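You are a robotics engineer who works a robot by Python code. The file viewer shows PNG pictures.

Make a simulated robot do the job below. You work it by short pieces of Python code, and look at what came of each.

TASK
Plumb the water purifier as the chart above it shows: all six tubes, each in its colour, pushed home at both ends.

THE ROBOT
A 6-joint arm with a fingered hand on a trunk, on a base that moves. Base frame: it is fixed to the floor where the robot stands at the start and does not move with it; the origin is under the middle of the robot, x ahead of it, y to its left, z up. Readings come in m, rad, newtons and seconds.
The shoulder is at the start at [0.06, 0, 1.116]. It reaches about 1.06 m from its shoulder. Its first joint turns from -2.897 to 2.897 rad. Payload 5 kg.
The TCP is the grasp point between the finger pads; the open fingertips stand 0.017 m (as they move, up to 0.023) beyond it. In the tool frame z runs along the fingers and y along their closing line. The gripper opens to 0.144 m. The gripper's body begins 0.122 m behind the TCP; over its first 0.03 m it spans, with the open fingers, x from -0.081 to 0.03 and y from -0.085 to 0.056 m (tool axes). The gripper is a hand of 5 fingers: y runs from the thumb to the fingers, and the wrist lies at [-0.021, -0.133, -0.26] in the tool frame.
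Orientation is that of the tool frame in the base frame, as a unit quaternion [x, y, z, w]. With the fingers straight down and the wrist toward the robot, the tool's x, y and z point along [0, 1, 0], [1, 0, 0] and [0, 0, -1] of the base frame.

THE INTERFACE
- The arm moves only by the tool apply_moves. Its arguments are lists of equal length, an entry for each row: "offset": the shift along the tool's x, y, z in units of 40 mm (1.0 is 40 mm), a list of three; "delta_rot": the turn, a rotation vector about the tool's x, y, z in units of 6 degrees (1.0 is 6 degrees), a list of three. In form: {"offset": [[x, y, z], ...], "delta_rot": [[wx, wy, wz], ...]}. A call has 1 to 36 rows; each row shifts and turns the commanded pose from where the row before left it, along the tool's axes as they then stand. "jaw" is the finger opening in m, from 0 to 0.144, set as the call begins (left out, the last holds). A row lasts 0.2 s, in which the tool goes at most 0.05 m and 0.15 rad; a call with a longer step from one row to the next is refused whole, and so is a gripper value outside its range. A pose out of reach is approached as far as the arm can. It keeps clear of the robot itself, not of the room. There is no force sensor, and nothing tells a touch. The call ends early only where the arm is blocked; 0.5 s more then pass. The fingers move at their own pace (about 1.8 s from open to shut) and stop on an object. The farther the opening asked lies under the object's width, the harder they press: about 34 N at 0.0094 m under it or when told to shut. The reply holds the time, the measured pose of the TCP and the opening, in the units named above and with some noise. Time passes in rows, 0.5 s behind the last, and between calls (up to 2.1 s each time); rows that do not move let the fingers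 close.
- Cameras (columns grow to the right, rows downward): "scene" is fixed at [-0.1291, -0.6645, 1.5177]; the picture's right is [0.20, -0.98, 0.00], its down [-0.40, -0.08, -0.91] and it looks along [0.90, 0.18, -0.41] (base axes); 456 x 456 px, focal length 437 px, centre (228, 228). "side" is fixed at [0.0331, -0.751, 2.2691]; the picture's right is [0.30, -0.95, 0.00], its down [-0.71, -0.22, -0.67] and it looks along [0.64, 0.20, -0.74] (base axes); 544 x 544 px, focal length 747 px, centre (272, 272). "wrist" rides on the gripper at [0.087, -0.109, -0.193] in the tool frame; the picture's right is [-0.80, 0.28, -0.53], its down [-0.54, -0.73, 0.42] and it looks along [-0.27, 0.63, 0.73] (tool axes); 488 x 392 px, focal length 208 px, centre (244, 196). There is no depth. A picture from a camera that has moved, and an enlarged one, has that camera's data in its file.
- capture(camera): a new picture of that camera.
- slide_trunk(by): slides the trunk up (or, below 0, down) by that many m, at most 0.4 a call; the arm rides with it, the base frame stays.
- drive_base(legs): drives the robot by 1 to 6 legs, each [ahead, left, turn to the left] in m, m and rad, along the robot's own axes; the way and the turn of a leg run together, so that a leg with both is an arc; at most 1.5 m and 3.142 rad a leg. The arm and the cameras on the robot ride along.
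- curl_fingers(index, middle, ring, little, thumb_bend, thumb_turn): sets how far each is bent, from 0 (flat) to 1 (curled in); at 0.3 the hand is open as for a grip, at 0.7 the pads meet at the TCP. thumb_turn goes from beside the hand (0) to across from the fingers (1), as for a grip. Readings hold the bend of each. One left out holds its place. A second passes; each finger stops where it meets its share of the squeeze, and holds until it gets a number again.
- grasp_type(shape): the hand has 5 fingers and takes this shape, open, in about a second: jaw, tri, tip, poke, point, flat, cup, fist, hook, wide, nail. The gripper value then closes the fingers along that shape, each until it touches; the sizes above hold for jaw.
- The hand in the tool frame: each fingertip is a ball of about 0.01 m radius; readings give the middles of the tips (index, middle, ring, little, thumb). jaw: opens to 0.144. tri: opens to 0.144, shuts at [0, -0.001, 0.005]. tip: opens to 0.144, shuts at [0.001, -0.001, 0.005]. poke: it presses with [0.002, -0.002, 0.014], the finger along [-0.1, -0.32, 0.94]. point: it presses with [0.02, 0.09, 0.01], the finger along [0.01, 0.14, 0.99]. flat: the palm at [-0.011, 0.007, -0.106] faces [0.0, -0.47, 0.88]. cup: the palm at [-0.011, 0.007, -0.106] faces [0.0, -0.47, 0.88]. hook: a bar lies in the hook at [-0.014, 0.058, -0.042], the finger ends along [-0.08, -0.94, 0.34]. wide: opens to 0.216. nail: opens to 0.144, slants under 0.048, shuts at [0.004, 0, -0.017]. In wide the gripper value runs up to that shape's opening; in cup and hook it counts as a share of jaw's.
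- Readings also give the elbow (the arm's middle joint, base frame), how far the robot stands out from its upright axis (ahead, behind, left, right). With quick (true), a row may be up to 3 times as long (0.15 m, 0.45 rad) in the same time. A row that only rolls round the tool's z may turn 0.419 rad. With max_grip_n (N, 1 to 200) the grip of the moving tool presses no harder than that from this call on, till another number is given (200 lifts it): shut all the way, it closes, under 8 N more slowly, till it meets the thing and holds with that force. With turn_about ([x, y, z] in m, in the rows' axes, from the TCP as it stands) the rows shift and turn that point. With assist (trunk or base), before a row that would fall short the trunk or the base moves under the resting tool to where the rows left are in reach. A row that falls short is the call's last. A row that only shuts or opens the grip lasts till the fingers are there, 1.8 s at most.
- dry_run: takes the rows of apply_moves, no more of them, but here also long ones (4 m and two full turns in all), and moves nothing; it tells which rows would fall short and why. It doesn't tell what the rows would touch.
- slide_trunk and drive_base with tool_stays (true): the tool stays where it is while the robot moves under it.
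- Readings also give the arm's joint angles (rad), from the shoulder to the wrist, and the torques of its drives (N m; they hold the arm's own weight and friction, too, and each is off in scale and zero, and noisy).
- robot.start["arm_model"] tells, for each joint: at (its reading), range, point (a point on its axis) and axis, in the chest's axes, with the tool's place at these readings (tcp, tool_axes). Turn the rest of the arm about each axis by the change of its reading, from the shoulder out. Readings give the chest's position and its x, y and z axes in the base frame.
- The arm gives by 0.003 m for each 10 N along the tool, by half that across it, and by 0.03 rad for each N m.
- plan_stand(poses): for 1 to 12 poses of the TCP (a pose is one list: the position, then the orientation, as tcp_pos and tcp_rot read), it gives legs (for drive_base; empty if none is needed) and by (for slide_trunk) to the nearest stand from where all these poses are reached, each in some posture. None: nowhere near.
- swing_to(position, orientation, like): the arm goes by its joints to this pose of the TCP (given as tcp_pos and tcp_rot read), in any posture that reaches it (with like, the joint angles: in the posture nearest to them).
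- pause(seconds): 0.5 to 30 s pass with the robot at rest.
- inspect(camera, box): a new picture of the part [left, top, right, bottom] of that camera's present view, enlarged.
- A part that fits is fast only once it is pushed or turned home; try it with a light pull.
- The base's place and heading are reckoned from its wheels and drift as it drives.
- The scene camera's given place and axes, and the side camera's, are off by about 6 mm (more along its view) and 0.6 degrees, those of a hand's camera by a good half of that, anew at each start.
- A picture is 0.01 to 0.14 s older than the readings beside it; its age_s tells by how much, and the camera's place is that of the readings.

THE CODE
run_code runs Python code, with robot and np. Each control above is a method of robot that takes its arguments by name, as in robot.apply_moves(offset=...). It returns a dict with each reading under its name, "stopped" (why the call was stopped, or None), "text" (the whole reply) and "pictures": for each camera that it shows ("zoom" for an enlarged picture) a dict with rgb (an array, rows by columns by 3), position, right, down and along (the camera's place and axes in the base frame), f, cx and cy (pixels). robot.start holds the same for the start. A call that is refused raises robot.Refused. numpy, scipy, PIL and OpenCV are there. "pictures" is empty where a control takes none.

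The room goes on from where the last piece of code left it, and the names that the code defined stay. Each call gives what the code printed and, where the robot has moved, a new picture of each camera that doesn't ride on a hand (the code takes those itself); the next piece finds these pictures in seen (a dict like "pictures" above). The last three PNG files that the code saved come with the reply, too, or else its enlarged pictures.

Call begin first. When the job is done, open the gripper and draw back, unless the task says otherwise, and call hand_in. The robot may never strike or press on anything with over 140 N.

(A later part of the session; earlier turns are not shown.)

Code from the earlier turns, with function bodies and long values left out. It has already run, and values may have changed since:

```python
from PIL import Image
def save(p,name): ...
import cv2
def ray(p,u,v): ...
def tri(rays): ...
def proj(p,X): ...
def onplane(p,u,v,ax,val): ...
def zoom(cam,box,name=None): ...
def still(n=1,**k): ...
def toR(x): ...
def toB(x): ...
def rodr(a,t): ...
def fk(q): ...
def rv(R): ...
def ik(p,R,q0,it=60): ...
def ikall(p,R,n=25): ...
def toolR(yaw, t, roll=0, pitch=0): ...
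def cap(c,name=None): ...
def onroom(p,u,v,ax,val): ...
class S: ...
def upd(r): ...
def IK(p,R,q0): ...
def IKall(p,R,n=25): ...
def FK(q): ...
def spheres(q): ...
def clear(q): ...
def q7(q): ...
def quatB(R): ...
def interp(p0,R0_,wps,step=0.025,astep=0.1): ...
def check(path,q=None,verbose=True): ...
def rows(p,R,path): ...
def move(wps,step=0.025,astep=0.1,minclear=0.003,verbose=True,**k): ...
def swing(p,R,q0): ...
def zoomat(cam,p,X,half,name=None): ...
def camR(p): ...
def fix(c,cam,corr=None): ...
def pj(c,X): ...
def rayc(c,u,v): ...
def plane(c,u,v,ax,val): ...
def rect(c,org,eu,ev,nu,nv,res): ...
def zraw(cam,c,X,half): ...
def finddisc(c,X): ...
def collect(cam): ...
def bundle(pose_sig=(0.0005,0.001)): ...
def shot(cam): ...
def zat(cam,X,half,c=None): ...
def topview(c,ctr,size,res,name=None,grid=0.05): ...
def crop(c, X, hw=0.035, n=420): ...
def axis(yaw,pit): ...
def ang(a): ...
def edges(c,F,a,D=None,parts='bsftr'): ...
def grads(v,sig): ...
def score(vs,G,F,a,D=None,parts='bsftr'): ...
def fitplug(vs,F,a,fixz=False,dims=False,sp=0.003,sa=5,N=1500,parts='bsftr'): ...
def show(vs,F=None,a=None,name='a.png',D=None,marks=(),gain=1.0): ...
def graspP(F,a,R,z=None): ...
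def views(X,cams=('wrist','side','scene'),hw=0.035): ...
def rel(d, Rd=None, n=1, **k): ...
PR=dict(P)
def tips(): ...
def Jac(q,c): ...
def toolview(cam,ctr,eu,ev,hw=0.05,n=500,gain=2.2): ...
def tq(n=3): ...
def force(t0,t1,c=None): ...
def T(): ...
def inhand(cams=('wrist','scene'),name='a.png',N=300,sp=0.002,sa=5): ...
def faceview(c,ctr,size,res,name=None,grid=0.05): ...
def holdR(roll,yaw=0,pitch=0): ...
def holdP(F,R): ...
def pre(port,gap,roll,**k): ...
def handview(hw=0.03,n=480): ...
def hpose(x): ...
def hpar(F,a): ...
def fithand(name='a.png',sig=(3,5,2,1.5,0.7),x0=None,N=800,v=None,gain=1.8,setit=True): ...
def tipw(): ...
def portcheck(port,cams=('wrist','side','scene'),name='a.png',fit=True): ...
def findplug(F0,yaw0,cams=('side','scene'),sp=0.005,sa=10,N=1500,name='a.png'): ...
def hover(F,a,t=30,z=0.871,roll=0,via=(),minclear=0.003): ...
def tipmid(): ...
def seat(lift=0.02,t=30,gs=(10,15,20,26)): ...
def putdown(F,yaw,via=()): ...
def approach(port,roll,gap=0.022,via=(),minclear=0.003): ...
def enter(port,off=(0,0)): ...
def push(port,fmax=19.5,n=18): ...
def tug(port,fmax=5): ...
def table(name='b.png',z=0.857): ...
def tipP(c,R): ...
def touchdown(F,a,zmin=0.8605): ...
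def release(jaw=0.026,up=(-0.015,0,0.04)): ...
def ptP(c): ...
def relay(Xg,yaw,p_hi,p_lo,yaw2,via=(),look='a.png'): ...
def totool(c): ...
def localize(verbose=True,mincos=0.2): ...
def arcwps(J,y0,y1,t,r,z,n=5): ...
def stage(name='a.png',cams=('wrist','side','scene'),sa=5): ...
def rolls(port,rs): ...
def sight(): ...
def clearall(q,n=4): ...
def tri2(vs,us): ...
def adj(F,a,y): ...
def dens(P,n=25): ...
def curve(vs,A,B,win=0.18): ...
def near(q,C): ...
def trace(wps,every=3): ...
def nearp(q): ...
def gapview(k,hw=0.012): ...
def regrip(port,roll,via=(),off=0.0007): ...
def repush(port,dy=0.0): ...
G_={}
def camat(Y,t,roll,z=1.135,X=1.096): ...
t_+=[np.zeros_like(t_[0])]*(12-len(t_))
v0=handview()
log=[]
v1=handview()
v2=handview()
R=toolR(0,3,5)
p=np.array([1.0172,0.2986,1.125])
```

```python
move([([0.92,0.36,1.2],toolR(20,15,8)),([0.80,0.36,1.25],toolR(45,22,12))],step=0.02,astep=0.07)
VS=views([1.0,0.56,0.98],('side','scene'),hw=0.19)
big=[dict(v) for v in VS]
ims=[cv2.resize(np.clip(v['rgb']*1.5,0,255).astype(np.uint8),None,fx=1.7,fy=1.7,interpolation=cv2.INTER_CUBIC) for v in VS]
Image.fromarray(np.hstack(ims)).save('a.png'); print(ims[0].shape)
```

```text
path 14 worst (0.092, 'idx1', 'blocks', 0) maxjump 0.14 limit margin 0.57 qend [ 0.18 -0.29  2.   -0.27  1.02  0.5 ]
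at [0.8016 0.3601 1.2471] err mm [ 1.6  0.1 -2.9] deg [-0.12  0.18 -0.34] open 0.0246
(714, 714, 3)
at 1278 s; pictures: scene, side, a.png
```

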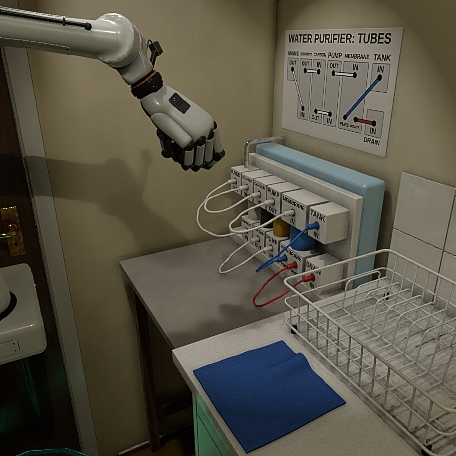

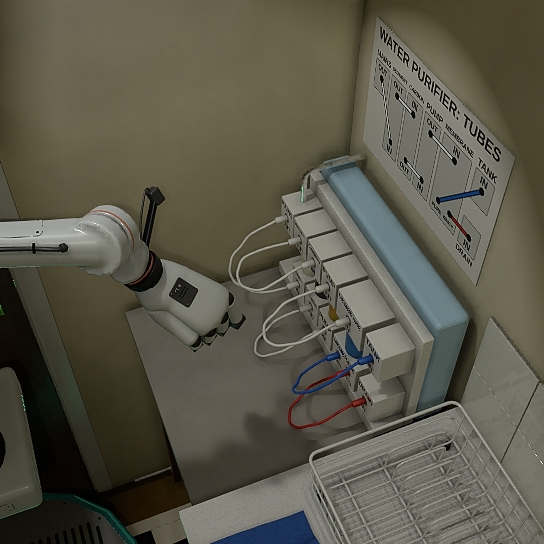

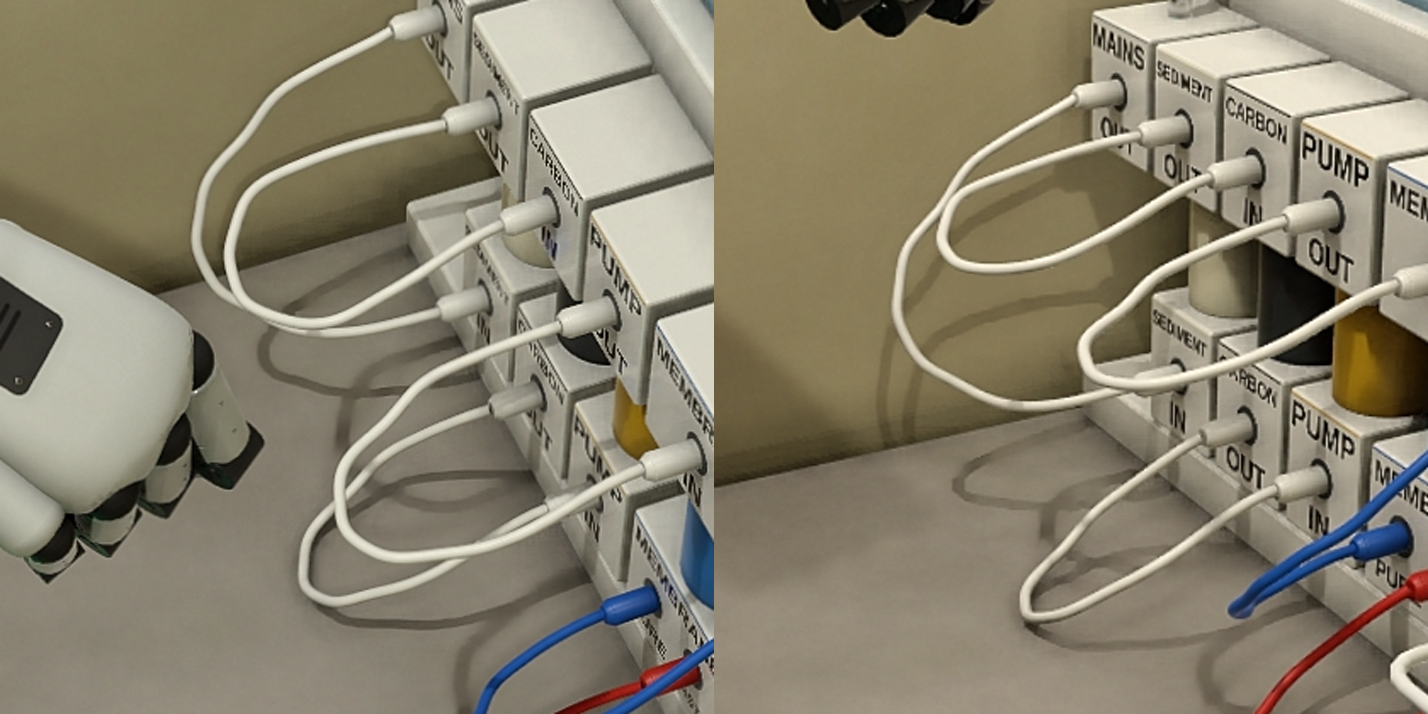

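```python
def cv_(A,B,win=0.07): return curve(VS,np.array(A)/1.7,(np.array(B)-[714,0])/1.7,win)
SC=cv_([(445,125),(380,137),(310,157),(255,190),(232,240),(240,295),(290,322),(350,316),(420,272),(465,242),(502,225)],[(1140,137),(1085,148),(1020,168),(965,192),(943,230),(955,262),(1000,268),(1060,257),(1125,226),(1170,196),(1210,178)])
PM=cv_([(560,325),(490,348),(425,380),(385,423),(350,460),(340,510),(365,548),(420,556),(500,542),(580,500),(642,470)],[(1285,220),(1225,243),(1160,275),(1130,305),(1095,330),(1084,355),(1100,380),(1150,384),(1240,363),(1330,320),(1397,287)])
ML2=cv_([(440,313),(380,328),(320,331),(260,315),(215,285),(197,235),(208,180),(245,135),(275,95),(330,60),(390,32)],[(1150,385),(1090,400),(1025,406),(965,387),(915,352),(898,300),(908,245),(945,200),(975,158),(1025,125),(1075,98)])
CP=cv_([(492,408),(430,430),(375,465),(335,505),(306,545),(303,580),(335,602),(400,587),(470,550),(548,508)],[(1203,438),(1150,468),(1105,505),(1070,540),(1040,575),(1025,605),(1045,617),(1110,594),(1190,545),(1277,490)])
for n_,C in (('SC',SC),('PM',PM),('ML',ML2),('CP',CP)): print(n_,np.round(C,3).tolist())
def sph2(q):
    L=spheres(q); p_,R_,_=FK(q); c0=np.array([0.087,-0.109,-0.205]); c1=np.array([0.01,-0.11,-0.225])
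    return L+[('stalk',p_+R_@(c0+(c1-c0)*s),0.008) for s in (0.3,0.6)]
def near2(q,C):
    Cd=dens(C,6); return min((round(float(np.linalg.norm(Cd-c,axis=1).min()-r-0.003),3),n) for n,c,r in sph2(q))
res=[]
for t in (55,65,75,85):
  for roll in (-10,0,15,30,45,60,90,120,150,180):
    R=toolR(0,t,roll); p=tipP(PR['carb_out']-[0.036,0,0],R)
    for q in IKall(p,R,8):
        c=clear(q); m=[near2(q,C) for C in (SC,PM,ML2)]
        res.append((min(c[0],min(m)[0]),t,roll,np.round(q,2).tolist(),c,m,near2(q,CP[1:])))
res.sort(key=lambda r:-r[0])
for r in res[:14]: print(r)
```

```text
SC [[1.072, 0.617, 1.075], [1.039, 0.626, 1.07], [1.002, 0.634, 1.061], [0.97, 0.629, 1.053], [0.948, 0.605, 1.047], [0.941, 0.574, 1.04], [0.956, 0.542, 1.046], [0.984, 0.529, 1.053], [1.026, 0.537, 1.062], [1.052, 0.541, 1.07], [1.072, 0.54, 1.075]]
PM [[1.072, 0.467, 1.076], [1.037, 0.475, 1.065], [1.003, 0.475, 1.054], [0.977, 0.463, 1.047], [0.954, 0.453, 1.039], [0.937, 0.423, 1.043], [0.94, 0.398, 1.043], [0.962, 0.381, 1.047], [0.998, 0.367, 1.057], [1.04, 0.37, 1.066], [1.072, 0.371, 1.073]]
ML [[1.073, 0.617, 0.924], [1.038, 0.621, 0.922], [1.006, 0.631, 0.922], [0.975, 0.643, 0.936], [0.954, 0.658, 0.954], [0.95, 0.673, 0.982], [0.97, 0.71, 0.98], [0.988, 0.695, 1.024], [1.008, 0.704, 1.039], [1.038, 0.697, 1.061], [1.071, 0.692, 1.075]]
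CP [[1.073, 0.543, 0.923], [1.043, 0.558, 0.901], [1.013, 0.565, 0.875], [0.986, 0.556, 0.862], [0.965, 0.548, 0.844], [0.95, 0.512, 0.865], [0.958, 0.486, 0.874], [0.99, 0.472, 0.89], [1.03, 0.471, 0.905], [1.073, 0.468, 0.925]]
(0.017, 65, 15, [-0.46, 0.94, 1.59, -1.95, 1.02, -2.59], (0.017, 'curl3', 'table'), [(0.018, 'palm2'), (0.07, 'knuck'), (0.018, 'th1')], (0.008, 'curl4'))
(0.017, 65, 15, [-0.46, 0.94, 1.59, 1.74, -1.02, 1.09], (0.017, 'curl3', 'table'), [(0.018, 'palm2'), (0.07, 'knuck'), (0.018, 'th1')], (0.008, 'curl4'))
(0.014, 85, 150, [-0.07, 0.93, 1.8, 2.18, 1.16, 1.03], (0.023, 'knuck', 'table'), [(0.046, 'palm'), (0.048, 'palm2'), (0.014, 'curl4')], (0.004, 'idx2'))
(0.014, 85, 150, [-0.07, 0.93, 1.8, -0.33, -1.16, -1.48], (0.023, 'knuck', 'table'), [(0.046, 'palm'), (0.047, 'palm2'), (0.014, 'curl4')], (0.004, 'idx2'))
(0.011, 65, 0, [-0.5, 1.04, 1.5, -2.04, 1.26, -2.83], (0.027, 'curl2', 'table'), [(0.036, 'palm'), (0.065, 'knuck'), (0.011, 'th1')], (0.008, 'curl3'))
(0.011, 65, 0, [-0.5, 1.04, 1.51, 1.81, -1.26, 1.01], (0.027, 'curl2', 'table'), [(0.036, 'palm'), (0.065, 'knuck'), (0.011, 'th1')], (0.008, 'curl3'))
(0.011, 75, 90, [-0.21, 0.8, 1.82, 0.0, -0.47, -2.95], (0.011, 'curl4', 'table'), [(0.029, 'palm2'), (0.012, 'cam'), (0.034, 'curl2')], (-0.003, 'curl'))
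(0.011, 85, 90, [-0.29, 0.81, 1.79, -2.86, 0.47, -0.38], (0.011, 'curl4', 'table'), [(0.017, 'palm2'), (0.033, 'cam'), (0.024, 'curl2')], (-0.007, 'curl'))
(0.009, 55, 0, [-0.48, 0.98, 1.48, 1.95, -1.16, 0.71], (0.027, 'w6', 'wall'), [(0.009, 'palm2'), (0.055, 'knuck'), (0.011, 'th1')], (0.012, 'curl3'))
(0.009, 75, 120, [-0.09, 0.87, 1.82, -0.41, -0.88, -2.06], (0.009, 'knuck', 'table'), [(0.055, 'palm2'), (0.042, 'w7'), (0.014, 'curl3')], (-0.003, 'idx2'))
(0.009, 75, 120, [-0.09, 0.87, 1.82, 2.27, 0.88, 0.62], (0.009, 'knuck', 'table'), [(0.055, 'palm2'), (0.042, 'w7'), (0.014, 'curl3')], (-0.003, 'idx2'))
(0.007, 55, -10, [-0.51, 1.05, 1.42, 1.97, -1.34, 0.69], (0.008, 'w6', 'wall'), [(0.02, 'palm'), (0.056, 'knuck'), (0.007, 'th2')], (0.015, 'curl3'))
(0.007, 55, 60, [-0.2, 0.76, 1.75, 0.43, -0.11, 2.14], (0.012, 'curl3', 'table'), [(0.007, 'palm2'), (0.025, 'palm2'), (0.056, 'th1')], (0.006, 'knuck'))
(0.007, 55, 60, [-0.2, 0.76, 1.75, -2.77, 0.11, -1.05], (0.012, 'curl3', 'table'), [(0.007, 'palm2'), (0.025, 'palm2'), (0.056, 'th1')], (0.006, 'knuck'))
at 1278 s; pictures: none, as the robot has not moved
```

```python
S.Fh,S.ah=hpose([16,65,0,0.5,0]); RL=holdR(12); pL=holdP(PR['carb_out']-[0.0005,0,0],RL)
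wayin=[(pL+[-0.22,-0.03,0.06],RL),(pL+[-0.13,-0.01,0.028],RL),(pL+[-0.06,0,0.018],RL),(pL+[-0.02,0,0.008],RL),(pL,RL),(pL+[0.005,0,0],RL)]
for q0_ in ([-0.46,0.94,1.59,-1.95,1.02,-2.59],[-0.46,0.94,1.59,1.74,-1.02,1.09]):
    path=interp(wayin[-1][0],RL,wayin[::-1][1:]+[(np.array([0.80,0.46,1.12]),RL)],0.02,0.1); q=np.array(q0_)
    for i,(p_,R_) in enumerate(path):
        q,ok=IK(p_,R_,q)
        if i%2==0 or i==len(path)-1: print(np.round(p_,3),ok,np.round(q,2),clear(q),[near2(q,C) for C in (SC,ML2,PM,CP[1:])])
    print('swing',min(clear(S.q+(q-S.q)*s) for s in np.linspace(0,1,40)),min(near2(S.q+(q-S.q)*s,np.vstack([SC,PM])) for s in np.linspace(0,1,40)),np.round(S.q,2))
```

```text
[1.091 0.542 0.919] True [-0.45  0.97  1.53 -1.95  1.05 -2.67] (0.017, 'idx1', 'lowblocks') [(0.012, 'palm2'), (0.018, 'th1'), (0.066, 'knuck'), (0.006, 'curl4')]
[1.071 0.542 0.927] True [-0.47  0.92  1.61 -1.96  1.07 -2.64] (0.031, 'curl3', 'table') [(0.016, 'palm2'), (0.026, 'th1'), (0.057, 'knuck'), (0.012, 'curl3')]
[1.045 0.542 0.934] True [-0.49  0.87  1.71 -1.98  1.09 -2.6 ] (0.038, 'curl3', 'table') [(0.018, 'th3'), (0.035, 'th1'), (0.049, 'knuck'), (0.015, 'curl3')]
[1.014 0.539 0.939] True [-0.51  0.81  1.82 -2.    1.11 -2.55] (0.044, 'curl3', 'table') [(0.019, 'th3'), (0.045, 'th1'), (0.05, 'knuck'), (0.029, 'curl3')]
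[0.979 0.534 0.944] True [-0.54  0.74  1.93 -2.02  1.13 -2.5 ] (0.049, 'curl3', 'table') [(0.036, 'th2'), (0.056, 'th1'), (0.065, 'knuck'), (0.054, 'idx1')]
[0.943 0.528 0.953] True [-0.57  0.67  2.05 -2.03  1.16 -2.45] (0.058, 'curl3', 'table') [(0.05, 'th1'), (0.077, 'th1'), (0.072, 'idx2'), (0.076, 'idx1')]
[0.907 0.52  0.966] True [-0.6   0.59  2.17 -2.03  1.18 -2.42] (0.07, 'curl3', 'table') [(0.06, 'th1'), (0.105, 'th1'), (0.083, 'idx1'), (0.105, 'idx1')]
[0.871 0.512 0.979] True [-0.63  0.5   2.28 -2.02  1.2  -2.39] (0.079, 'w6', 'wall') [(0.085, 'th1'), (0.137, 'th1'), (0.099, 'idx1'), (0.139, 'idx1')]
[0.855 0.5   1.01 ] True [-0.63  0.38  2.35 -1.99  1.19 -2.44] (0.09, 'w6', 'wall') [(0.096, 'th1'), (0.164, 'th1'), (0.096, 'idx1'), (0.174, 'idx1')]
[0.84  0.489 1.042] True [-0.63  0.26  2.42 -1.95  1.18 -2.51] (0.102, 'w6', 'wall') [(0.117, 'th1'), (0.193, 'th1'), (0.105, 'idx1'), (0.21, 'idx1')]
[0.824 0.477 1.073] True [-0.63  0.12  2.48 -1.9   1.18 -2.6 ] (0.113, 'w6', 'wall') [(0.143, 'th1'), (0.224, 'th1'), (0.123, 'idx1'), (0.246, 'idx1')]
[0.808 0.466 1.104] True [-0.63 -0.01  2.53 -1.85  1.18 -2.71] (0.125, 'w6', 'wall') [(0.173, 'th1'), (0.257, 'th1'), (0.148, 'idx1'), (0.282, 'idx1')]
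[0.8  0.46 1.12] True [-0.63 -0.08  2.55 -1.82  1.19 -2.77] (0.13, 'w6', 'wall') [(0.189, 'th1'), (0.273, 'th1'), (0.162, 'idx1'), (0.3, 'idx1')]
swing (0.13, 'w6', 'wall') (0.162, 'idx1') [ 0.17 -0.28  2.   -0.28  1.02  0.52]
[1.091 0.542 0.919] True [-0.45  0.97  1.53  1.76 -1.05  1.03] (0.017, 'idx1', 'lowblocks') [(0.012, 'palm2'), (0.018, 'th1'), (0.066, 'knuck'), (0.006, 'curl4')]
[1.071 0.542 0.927] True [-0.47  0.92  1.61  1.76 -1.07  1.07] (0.031, 'curl3', 'table') [(0.016, 'palm2'), (0.026, 'th1'), (0.057, 'knuck'), (0.012, 'curl3')]
[1.045 0.542 0.934] True [-0.49  0.87  1.71  1.75 -1.09  1.13] (0.038, 'curl3', 'table') [(0.018, 'th3'), (0.035, 'th1'), (0.049, 'knuck'), (0.015, 'curl3')]
[1.014 0.539 0.939] True [-0.51  0.81  1.82  1.74 -1.11  1.19] (0.044, 'curl3', 'table') [(0.019, 'th3'), (0.045, 'th1'), (0.05, 'knuck'), (0.029, 'curl3')]
[0.979 0.534 0.944] True [-0.54  0.74  1.93  1.74 -1.13  1.26] (0.049, 'curl3', 'table') [(0.036, 'th2'), (0.056, 'th1'), (0.065, 'knuck'), (0.054, 'idx1')]
[0.943 0.528 0.953] True [-0.57  0.67  2.05  1.74 -1.16  1.32] (0.058, 'curl3', 'table') [(0.05, 'th1'), (0.077, 'th1'), (0.072, 'idx2'), (0.076, 'idx1')]
[0.907 0.52  0.966] True [-0.6   0.59  2.17  1.75 -1.18  1.37] (0.07, 'curl3', 'table') [(0.06, 'th1'), (0.105, 'th1'), (0.083, 'idx1'), (0.105, 'idx1')]
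[0.871 0.512 0.979] True [-0.63  0.5   2.28  1.78 -1.2   1.41] (0.079, 'w6', 'wall') [(0.085, 'th1'), (0.137, 'th1'), (0.099, 'idx1'), (0.139, 'idx1')]
[0.855 0.5   1.01 ] True [-0.63  0.38  2.36  1.8  -1.19  1.35] (0.09, 'w6', 'wall') [(0.096, 'th1'), (0.164, 'th1'), (0.096, 'idx1'), (0.174, 'idx1')]
[0.84  0.489 1.042] True [-0.63  0.26  2.42  1.84 -1.18  1.28] (0.102, 'w6', 'wall') [(0.117, 'th1'), (0.193, 'th1'), (0.105, 'idx1'), (0.21, 'idx1')]
[0.824 0.477 1.073] True [-0.63  0.12  2.48  1.88 -1.18  1.19] (0.113, 'w6', 'wall') [(0.143, 'th1'), (0.224, 'th1'), (0.123, 'idx1'), (0.246, 'idx1')]
[0.808 0.466 1.104] True [-0.63 -0.01  2.53  1.94 -1.18  1.08] (0.125, 'w6', 'wall') [(0.173, 'th1'), (0.257, 'th1'), (0.148, 'idx1'), (0.282, 'idx1')]
[0.8  0.46 1.12] True [-0.63 -0.08  2.55  1.97 -1.19  1.02] (0.131, 'w6', 'wall') [(0.189, 'th1'), (0.273, 'th1'), (0.162, 'idx1'), (0.3, 'idx1')]
swing (0.131, 'w6', 'wall') (0.135, 'idx1') [ 0.17 -0.28  2.   -0.28  1.02  0.52]
at 1278 s; pictures: none, as the robot has not moved
```

```python
swing([0.815,0.472,1.09],RL,[-0.63,0.08,2.5,-1.88,1.18,-2.65])
move(wayin[:3],step=0.015,astep=0.06,jaw=0.028)
v=handview(); vs=views([1.03,0.55,0.95],('side','scene'),hw=0.1); show(vs,None,None,'a.png',gain=1.5)
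vw=views(PR['carb_out']-[0.03,0,0],('wrist',),hw=0.06); show(vw,PR['carb_out'],axis(0,0),'b.png',gain=1.8,marks=tips())
```

```text
swing [-0.64  0.05  2.51 -1.87  1.18 -2.66] (0.119, 'w6', 'wall')
None [0.8135 0.4712 1.0894] [-0.635  0.047  2.508 -1.873  1.178 -2.655]
path 21 worst (0.041, 'curl3', 'table', 20) maxjump 0.05 limit margin 0.07 qend [-0.5   0.84  1.75 -1.99  1.1  -2.58]
at [1.0334 0.5396 0.938 ] err mm [ 2.2 -2.1  1.1] deg [-0.26  0.14 -0.18] open 0.0262
at 1289 s; pictures: scene, side, a.png, b.png
```

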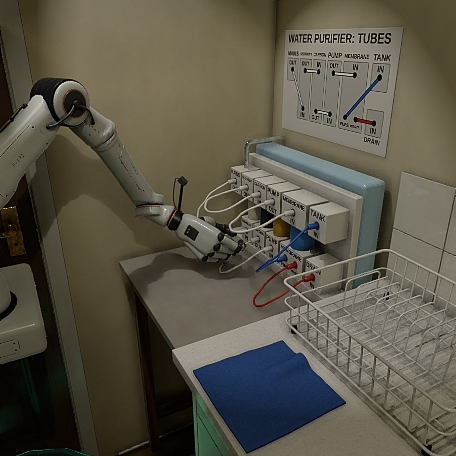

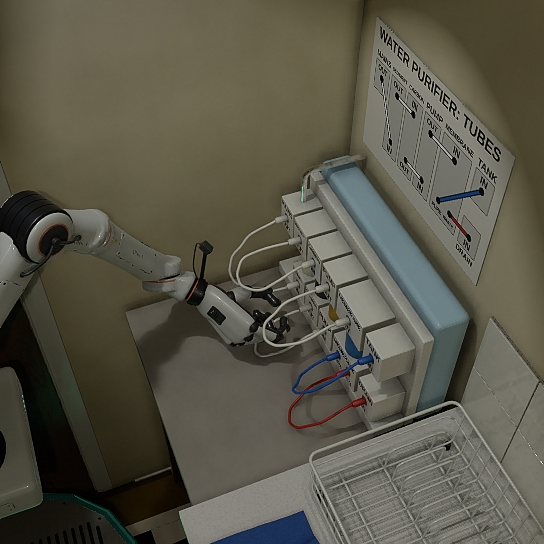

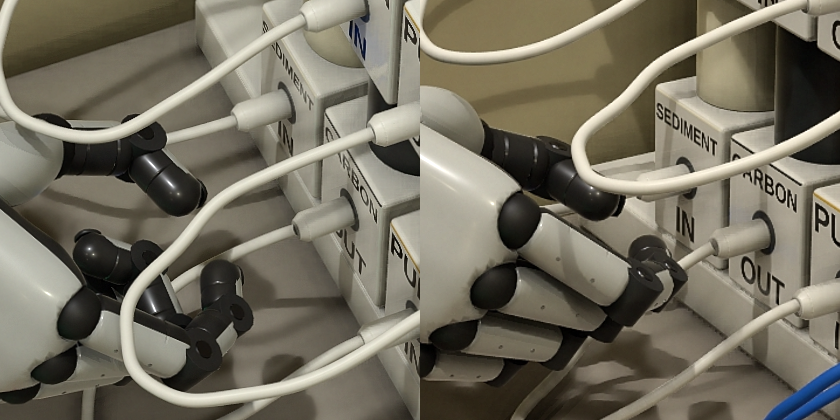

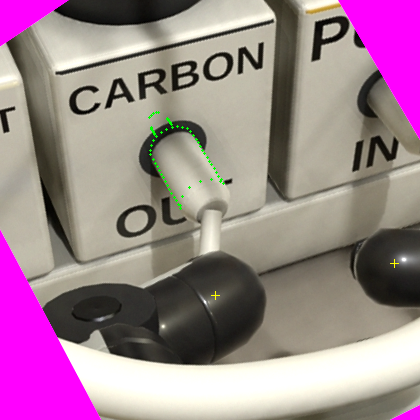

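```python
move(wayin[3:5],step=0.008,astep=0.06)
for i in range(2): rel((pL-S.p)*0.7)
print(np.round((pL-S.p)*1e3,1))
vs=views([1.02,0.56,0.98],('side','scene'),hw=0.13); show(vs,None,None,'a.png',gain=1.5)
vw=views(PR['carb_out']-[0.018,0,0],('wrist','side','scene'),hw=0.035); show(vw,S.p+S.R@S.Fh,S.R@S.ah,'b.png',gain=1.8,marks=tips())
```

```text
path 8 worst (0.017, 'idx1', 'lowblocks', 7) maxjump 0.03 limit margin 0.33 qend [-0.45  0.97  1.53 -1.95  1.05 -2.67]
at [1.0902 0.5439 0.9183] err mm [-1.   2.2 -0.6] deg [ 0.03 -0.02 -0.07] open 0.0262
[ 0.   0.  -1.8]
at 1292 s; pictures: scene, side, a.png, b.png
```

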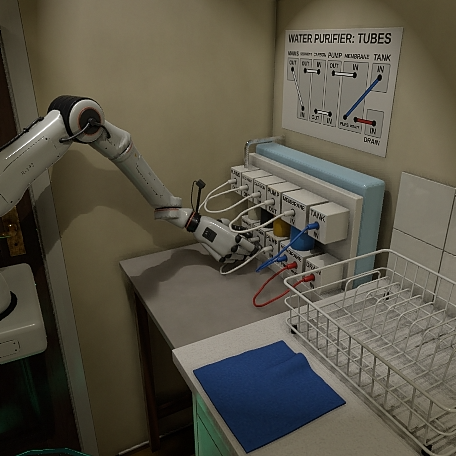

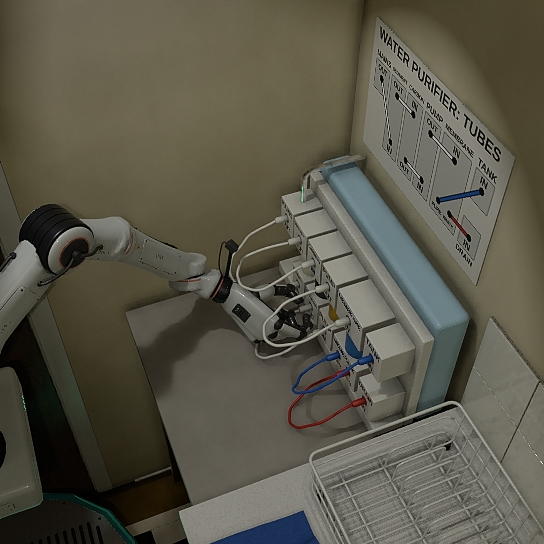

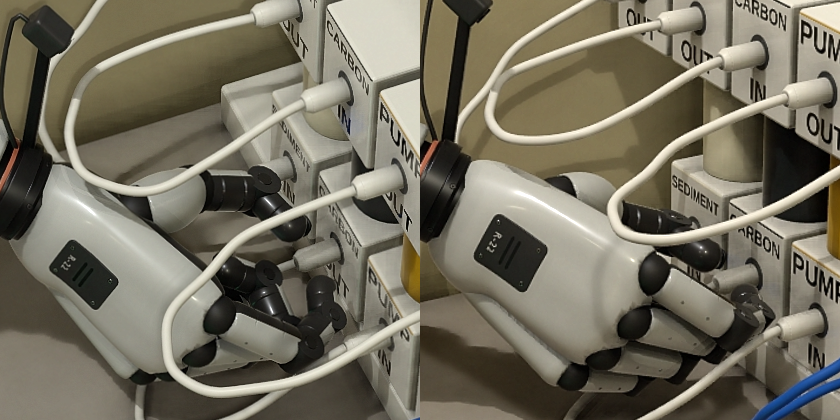

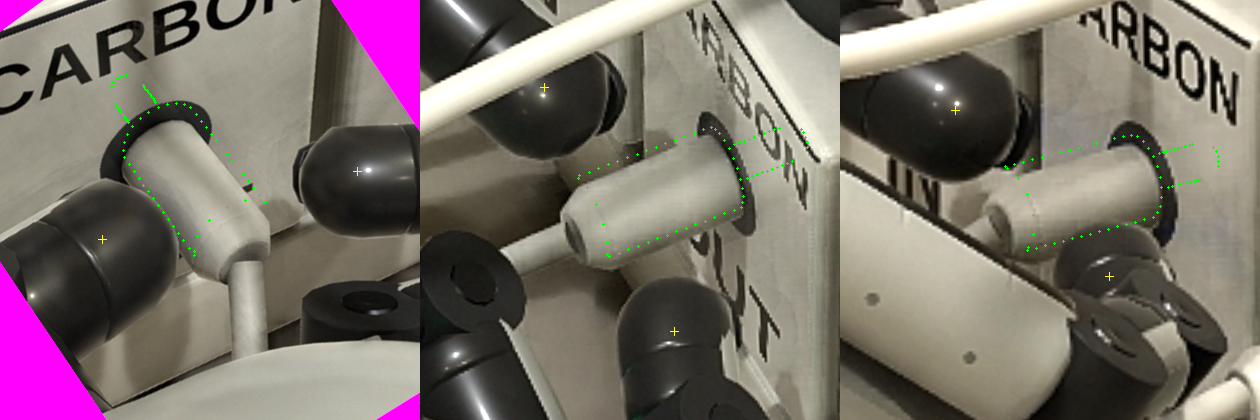

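```python
rel([0,0.0003,-0.003]); S.t0=T()
upd(still(1,jaw=0.0,max_grip_n=5)); upd(still(4)); print(S.r['opening'],np.round(force(S.t0,T()),1))
for g in (14,24):
    upd(still(6,jaw=0.0,max_grip_n=g)); print(S.r['opening'],np.round(force(S.t0,T()),1),np.round(np.array(S.r['fingertips'])[[0,4]]*1e3,1).tolist())
vw=views(PR['carb_out']-[0.018,0,0],('wrist','side','scene'),hw=0.035); show(vw,None,None,'a.png',gain=1.8)
f=force(S.t0,T())
if np.linalg.norm(f)<8:
    S.t0=T(); log=[]
    for i in range(9):
        rel([0.0012,0,0]); f=force(S.t0,T()); log.append((round(float((tipw()-PR['carb_out'])[0]*1e3),1),np.round(f,1).tolist()))
        if f[0]<-17.5 or np.linalg.norm(f[1:])>9: break
    print(log)
    vw=views(PR['carb_out']-[0.018,0,0],('wrist','side','scene'),hw=0.035); show(vw,None,None,'b.png',gain=1.8)
    for i in range(9):
        rel([-0.0012,0,0]); f=force(S.t0,T())
        if f[0]>-5: break
    print('unloaded',np.round(f,1))
upd(still(1,jaw=0.026)); upd(still(3))
vw=views(PR['carb_out']-[0.018,0,0],('wrist','side','scene'),hw=0.035); show(vw,None,None,'c.png',gain=1.8)
```

```text
0.0074 [-1.4  0.7  1.3]
0.0058 [-1.7 -0.9  0.2] [[4.8, 11.4, -14.9], [2.8, -18.5, -17.4]]
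0.0051 [-3.3 -2.2 -0.6] [[5.8, 11.0, -15.5], [2.9, -17.9, -18.0]]
[(13.6, [-5.1, 0.9, 0.5]), (13.8, [-8.3, 0.6, 0.9]), (13.9, [-8.1, -0.0, 0.6]), (13.8, [-11.4, -0.5, 0.7]), (13.9, [-14.9, 1.0, 1.3]), (15.6, [-14.4, -0.1, -0.2]), (15.9, [-17.3, 0.9, 0.2]), (15.7, [-18.3, 0.9, 0.5])]
unloaded [-3.9  0.3 -0.2]
at 1306 s; pictures: scene, side, a.png, b.png, c.png
```

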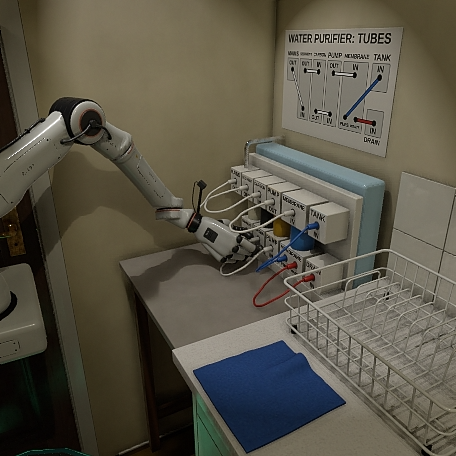

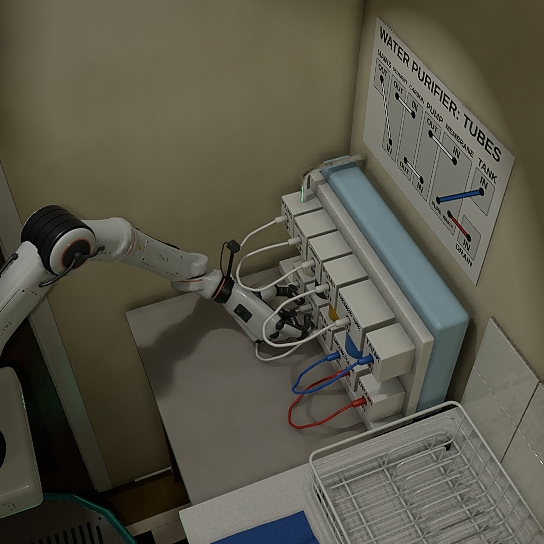

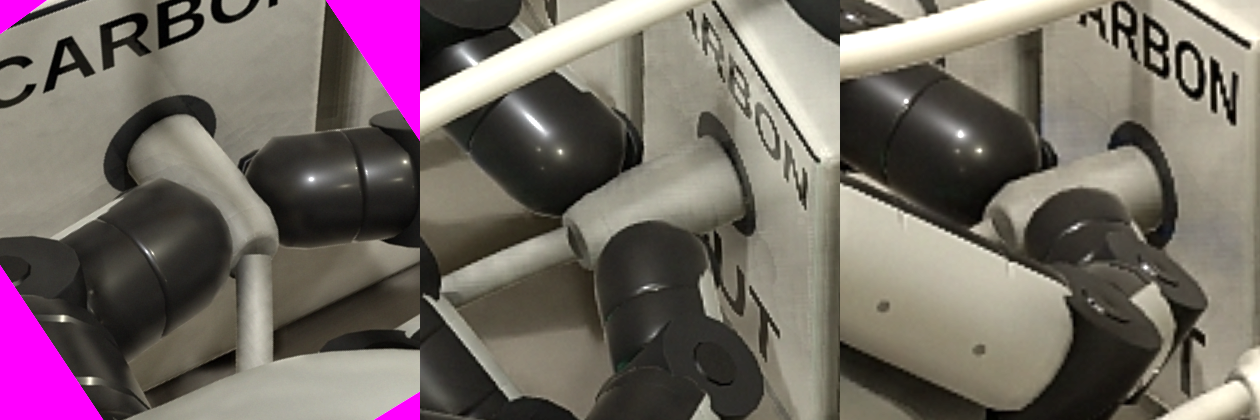

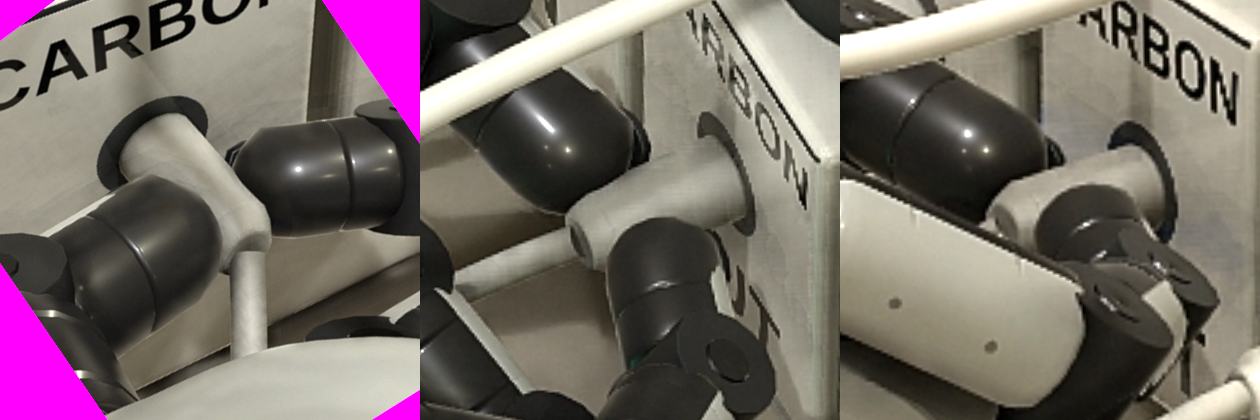

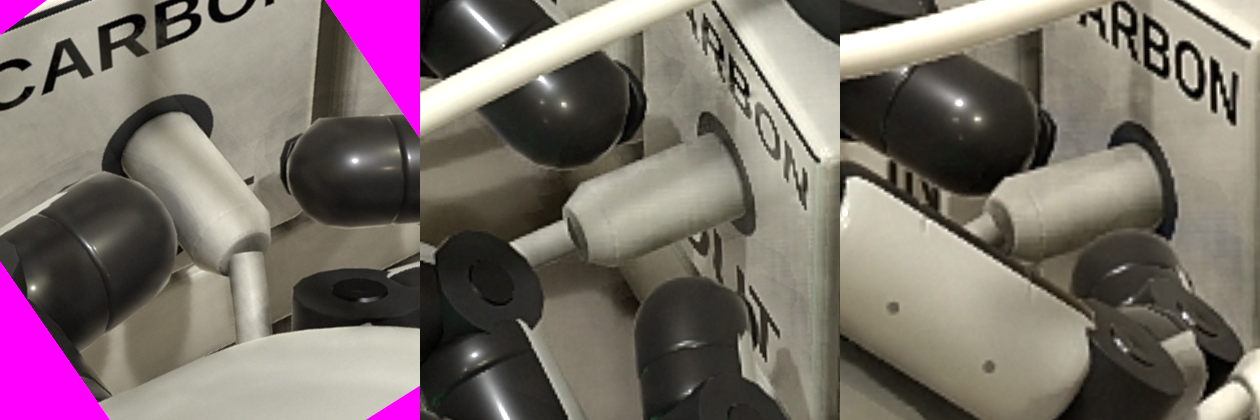

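```python
move(wayin[:4][::-1]+[(np.array([0.83,0.50,1.05]),RL)],step=0.012,astep=0.06)
VS2=views([1.02,0.34,0.96],('side','scene'),hw=0.16)
ims=[cv2.resize(np.clip(v['rgb']*1.5,0,255).astype(np.uint8),None,fx=1.7,fy=1.7,interpolation=cv2.INTER_CUBIC) for v in VS2]
Image.fromarray(np.hstack(ims)).save('a.png')
```

```text
path 29 worst (0.023, 'idx1', 'lowblocks', 0) maxjump 0.04 limit margin 0.14 qend [-0.67  0.23  2.43 -1.91  1.2  -2.54]
at [0.8301 0.4967 1.0476] err mm [ 0.1 -3.3 -2.4] deg [-0.01  0.07 -0.09] open 0.0268
at 1312 s; pictures: scene, side, a.png
```

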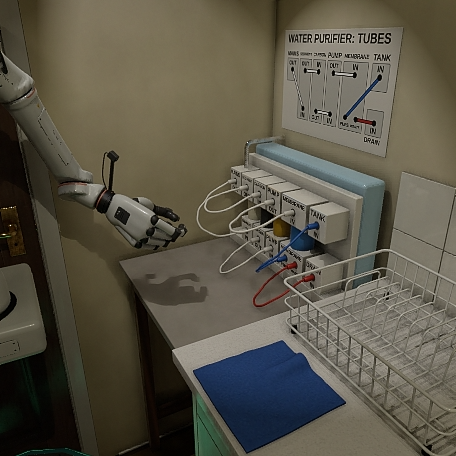

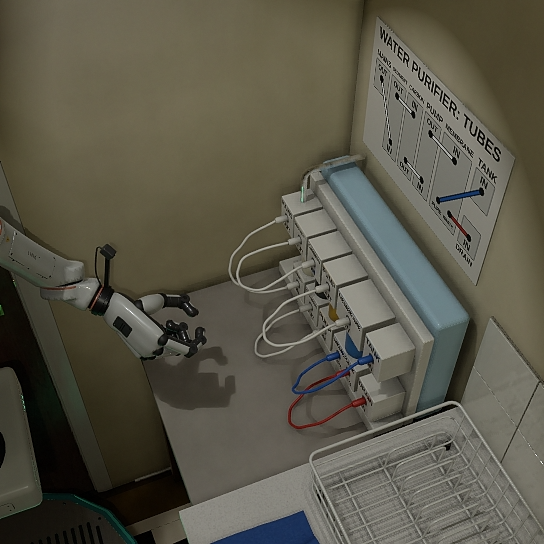

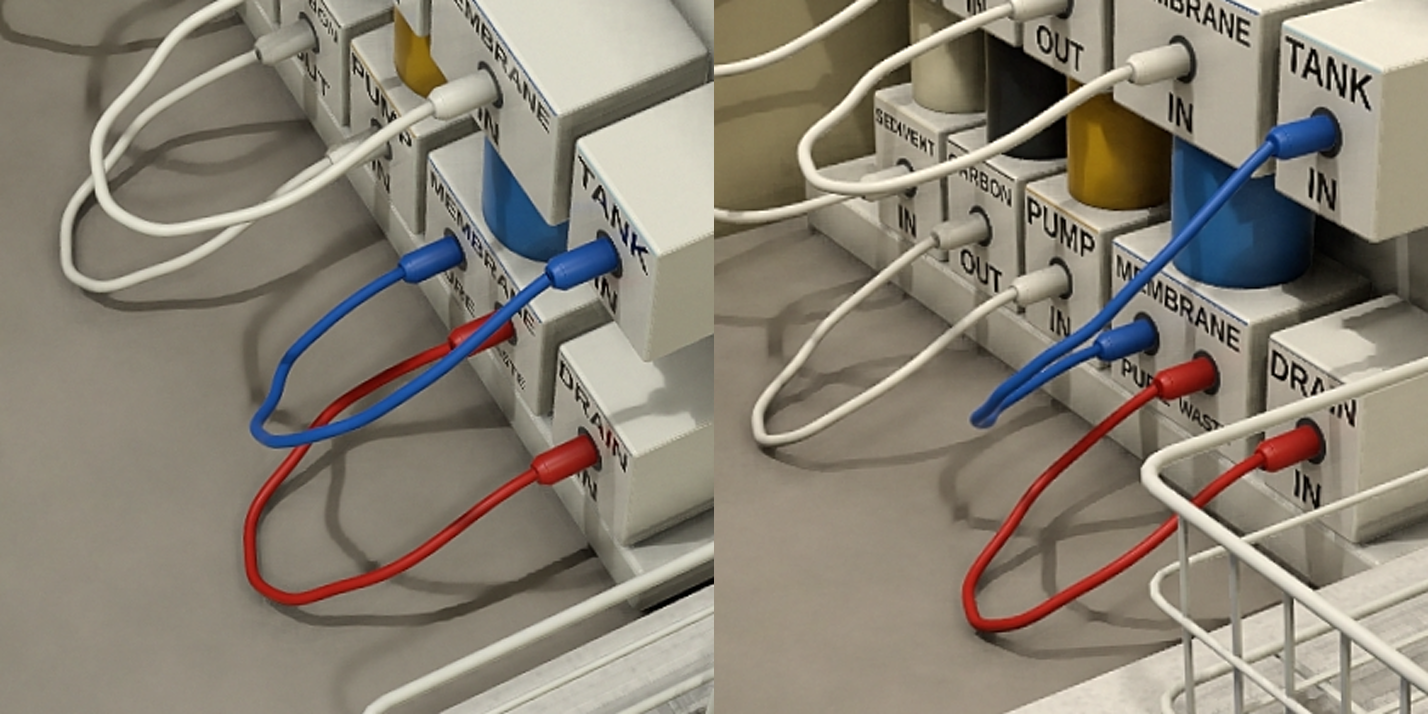

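```python
move([(np.array([0.81,0.47,1.10]),RL)],step=0.02)
swing([0.80,0.38,1.25],toolR(45,22,12),[0.17,-0.28,2.0,-0.28,1.02,0.52])
S.Fh,S.ah=hpose([17,20,0,0.5,-0.3]); NB=np.vstack([np.linspace(PR[k],PR[k]-[0.03,0,0],8) for k in ('sed_out','pump_out')])
for roll in (8,10,12,14):
    R=holdR(roll); q,ok=IK(holdP(PR['carb_in']+[0.004,0,0],R),R,np.array([-0.3,0.8,1.0,-1.0,1.5,1.7])); print(roll,ok,clearall(q)[:1],nearp(q))
regrip('carb_in',10,via=[([0.92,0.47,1.21],toolR(20,22,12)),([1.03,0.53,1.15],toolR(0,20,12))],off=0.0004)
```

```text
path 4 worst (0.1, 'w6', 'wall', 0) maxjump 0.06 limit margin 0.05 qend [-0.64  0.01  2.52 -1.86  1.18 -2.69]
at [0.8103 0.4708 1.1002] err mm [0.3 0.8 0.2] deg [ 0.25 -0.29  0.41] open 0.0268
swing [ 0.12 -0.29  2.01 -0.31  1.02  0.57] (0.121, 'w6', 'wall')
None [0.8017 0.3802 1.2505] [ 0.119 -0.291  2.004 -0.311  1.021  0.572]
8 True [(0.004, 'idx1', 'blocks')] [(0.01, 'curl4'), (0.011, 'idx1')]
10 True [(0.004, 'idx1', 'blocks')] [(0.009, 'curl4'), (0.01, 'idx1')]
12 True [(0.004, 'idx1', 'blocks')] [(0.007, 'curl4'), (0.009, 'idx1')]
14 True [(0.004, 'idx1', 'blocks')] [(0.005, 'curl4'), (0.009, 'idx1')]
path 26 worst (0.017, 'idx1', 'blocks', 25) maxjump 0.11 limit margin 0.57 qend [-0.34  0.79  0.97 -1.03  1.56  1.73]
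at [1.0748 0.5356 1.0976] err mm [-1.2 -0.4 -2.1] deg [-0.01  0.26  0.32] open 0.0268
path 6 worst (0.009, 'idx1', 'blocks', 5) maxjump 0.01 limit margin 0.93 qend [-0.35  0.85  0.96 -1.02  1.51  1.78]
at [1.0828 0.5428 1.0661] err mm [-1.2  0.7  0.9] deg [-0.1   0.09 -0.12] open 0.0268
[ 0.1  0.3 -0.3]
at 1329 s; pictures: scene, side, b.png
```

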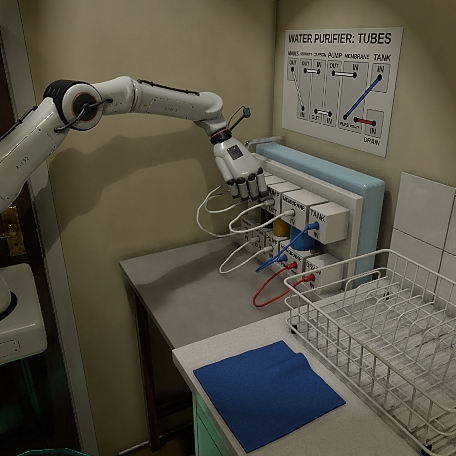

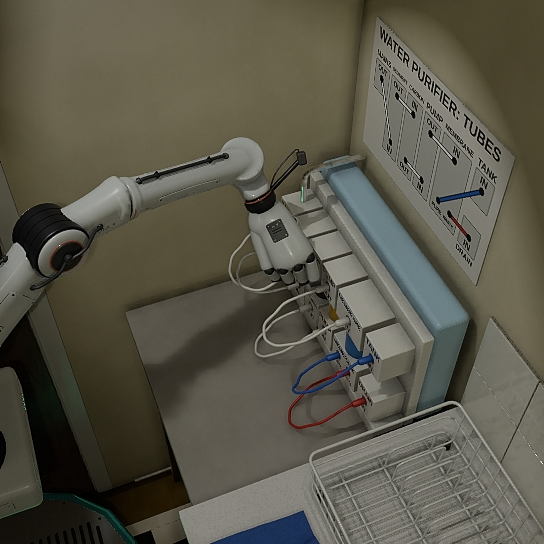

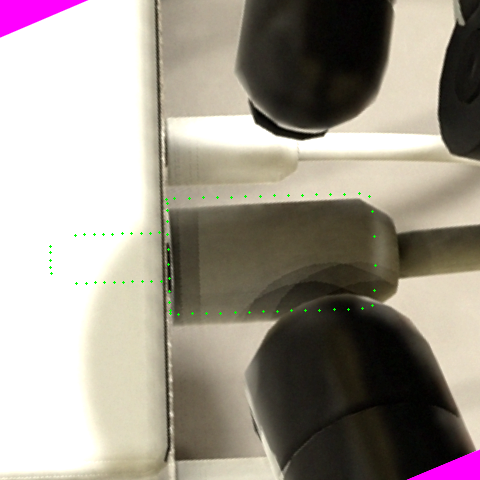

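```python
rel([-0.001,0,0]); repush('carb_in',0.001)
move([([1.035,0.55,1.14],toolR(0,14,18))],step=0.015,astep=0.06)
G_={}
camat(0.665,14,36,1.14,1.095)
for k in ('mains','sed_in'): G_[k]=gapview(k)
camat(0.59,10,26,1.135,1.095)
for k in ('sed_out','carb_in','carb_out'): G_[k]=gapview(k)
camat(0.50,5,14,1.13,1.094); G_['pump_out']=gapview('pump_out')
camat(0.43,3,5,1.125,1.094)
for k in ('pump_in','pure'): G_[k]=gapview(k)
camat(0.375,3,5,1.125,1.094); G_['mem_in']=gapview('mem_in')
camat(0.33,3,5,1.125,1.094)
for k in ('waste','tank','drain'): G_[k]=gapview(k)
t_=list(G_.values()); Image.fromarray(np.vstack([np.hstack(t_[i:i+4]) for i in (0,4,8)])).save('a.png')
```

```text
0.0046 [-0.5  0.1  0.5]
push [(12.9, -4.2), (14.3, -5.7), (14.6, -10.2), (15.2, -13.6), (15.4, -16.1), (17.8, -18.4)] lat [ 0.8 -0.1] [-18.4  -2.7  -2.1] open 0.0041
unloaded [-3.3 -1.  -1.1]
path 4 worst (0.032, 'idx1', 'blocks', 0) maxjump 0.05 limit margin 0.95 qend [-0.31  0.68  1.   -0.89  1.65  1.56]
at [1.0361 0.5485 1.1395] err mm [ 1.1 -1.5 -0.5] deg [-0.2  -0.08 -0.  ] open 0.0249
[1.0952 0.6651 1.3752]
[1.0962 0.5913 1.3675]
[1.0952 0.5005 1.3523]
[1.0942 0.429  1.3311]
[1.0945 0.3781 1.3333]
[1.0939 0.332  1.3323]
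at 1358 s; pictures: scene, side, b.png, a.png
```

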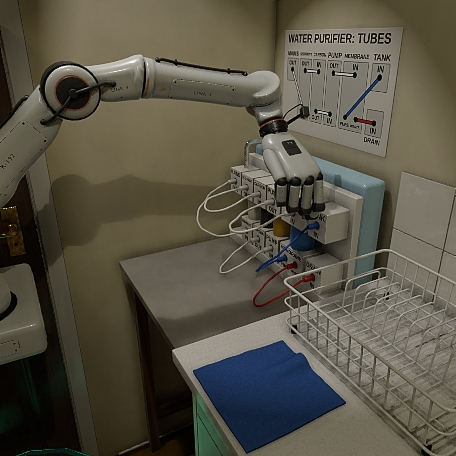

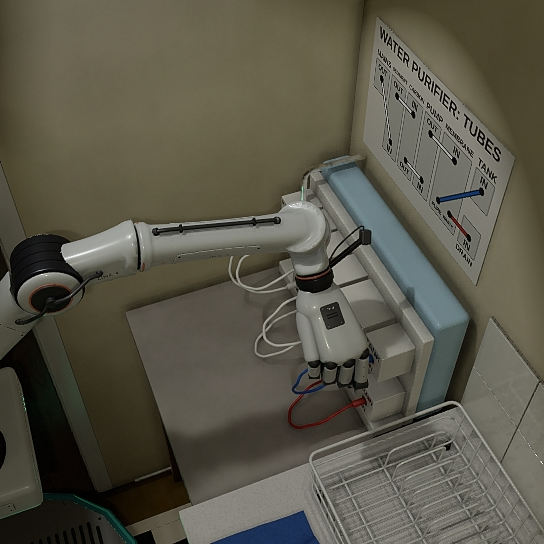

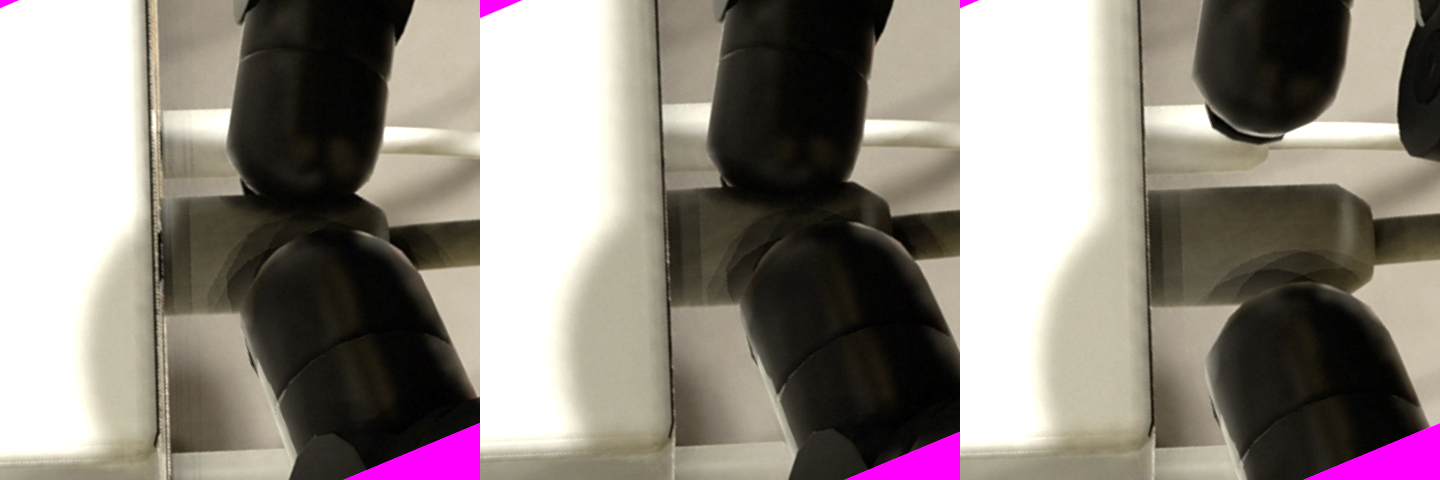

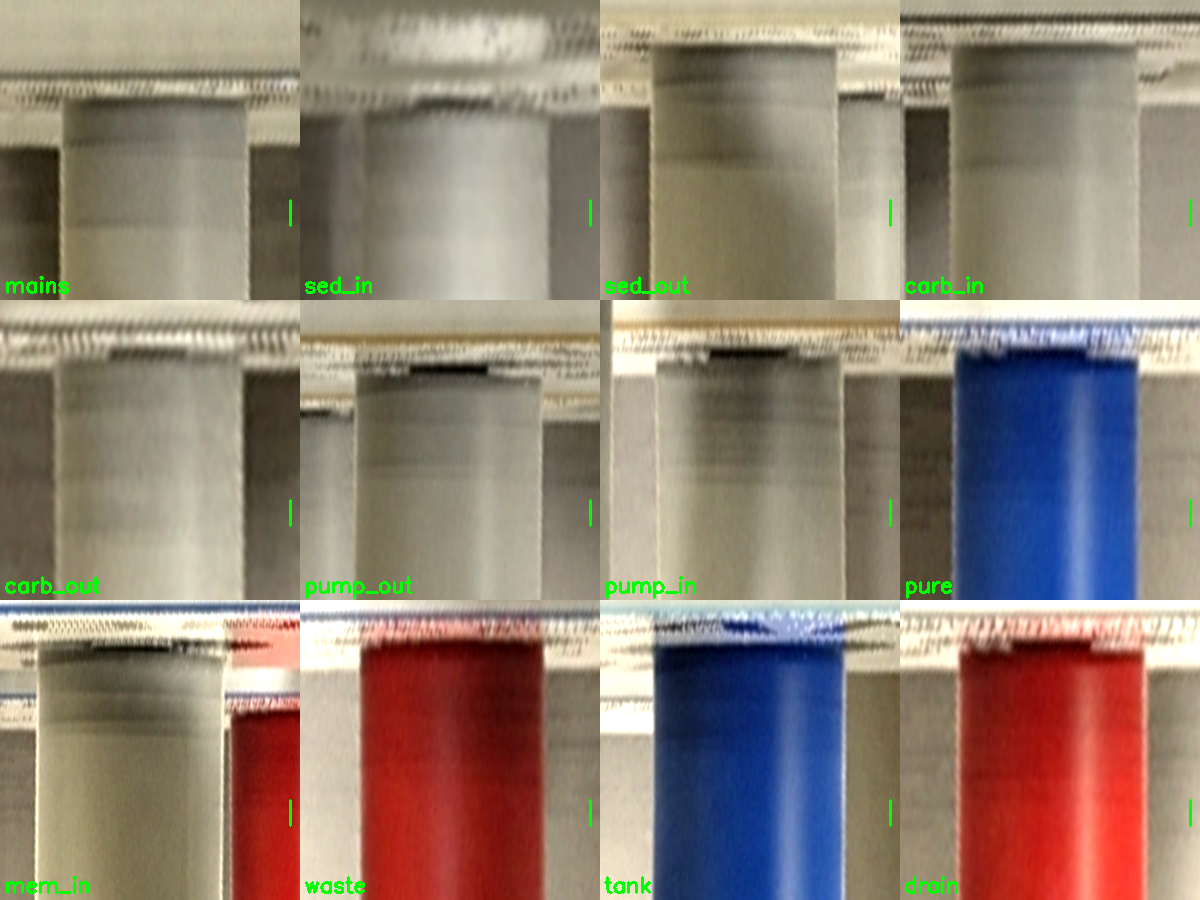

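```python
move([([0.93,0.30,1.19],toolR(15,12,8)),([0.76,0.33,1.27],toolR(40,20,12))],step=0.02,astep=0.07)
upd(still(1,jaw=0.10)); upd(robot.pause(seconds=5)); print(S.p,S.r['opening'],clear(S.q))
z2=zoom('scene',[185,150,355,320])['rgb']; z3=zoom('side',[215,200,415,440])['rgb']
Image.fromarray(np.clip(np.hstack([cv2.resize(z2,(720,720)),cv2.resize(z3,(600,720))])*1.3,0,255).astype(np.uint8)).save('c.png')
```

```text
path 17 worst (0.09, 'idx1', 'blocks', 0) maxjump 0.12 limit margin 0.54 qend [ 0.23 -0.38  2.02 -0.35  1.13  0.49]
at [0.7618 0.3294 1.2684] err mm [ 1.8 -0.6 -1.6] deg [-0.09  0.01 -0.03] open 0.0249
[0.7617 0.3294 1.2684] 0.0978 (0.257, 'elb', 'wall')
at 1369 s; pictures: scene, side, c.png
```

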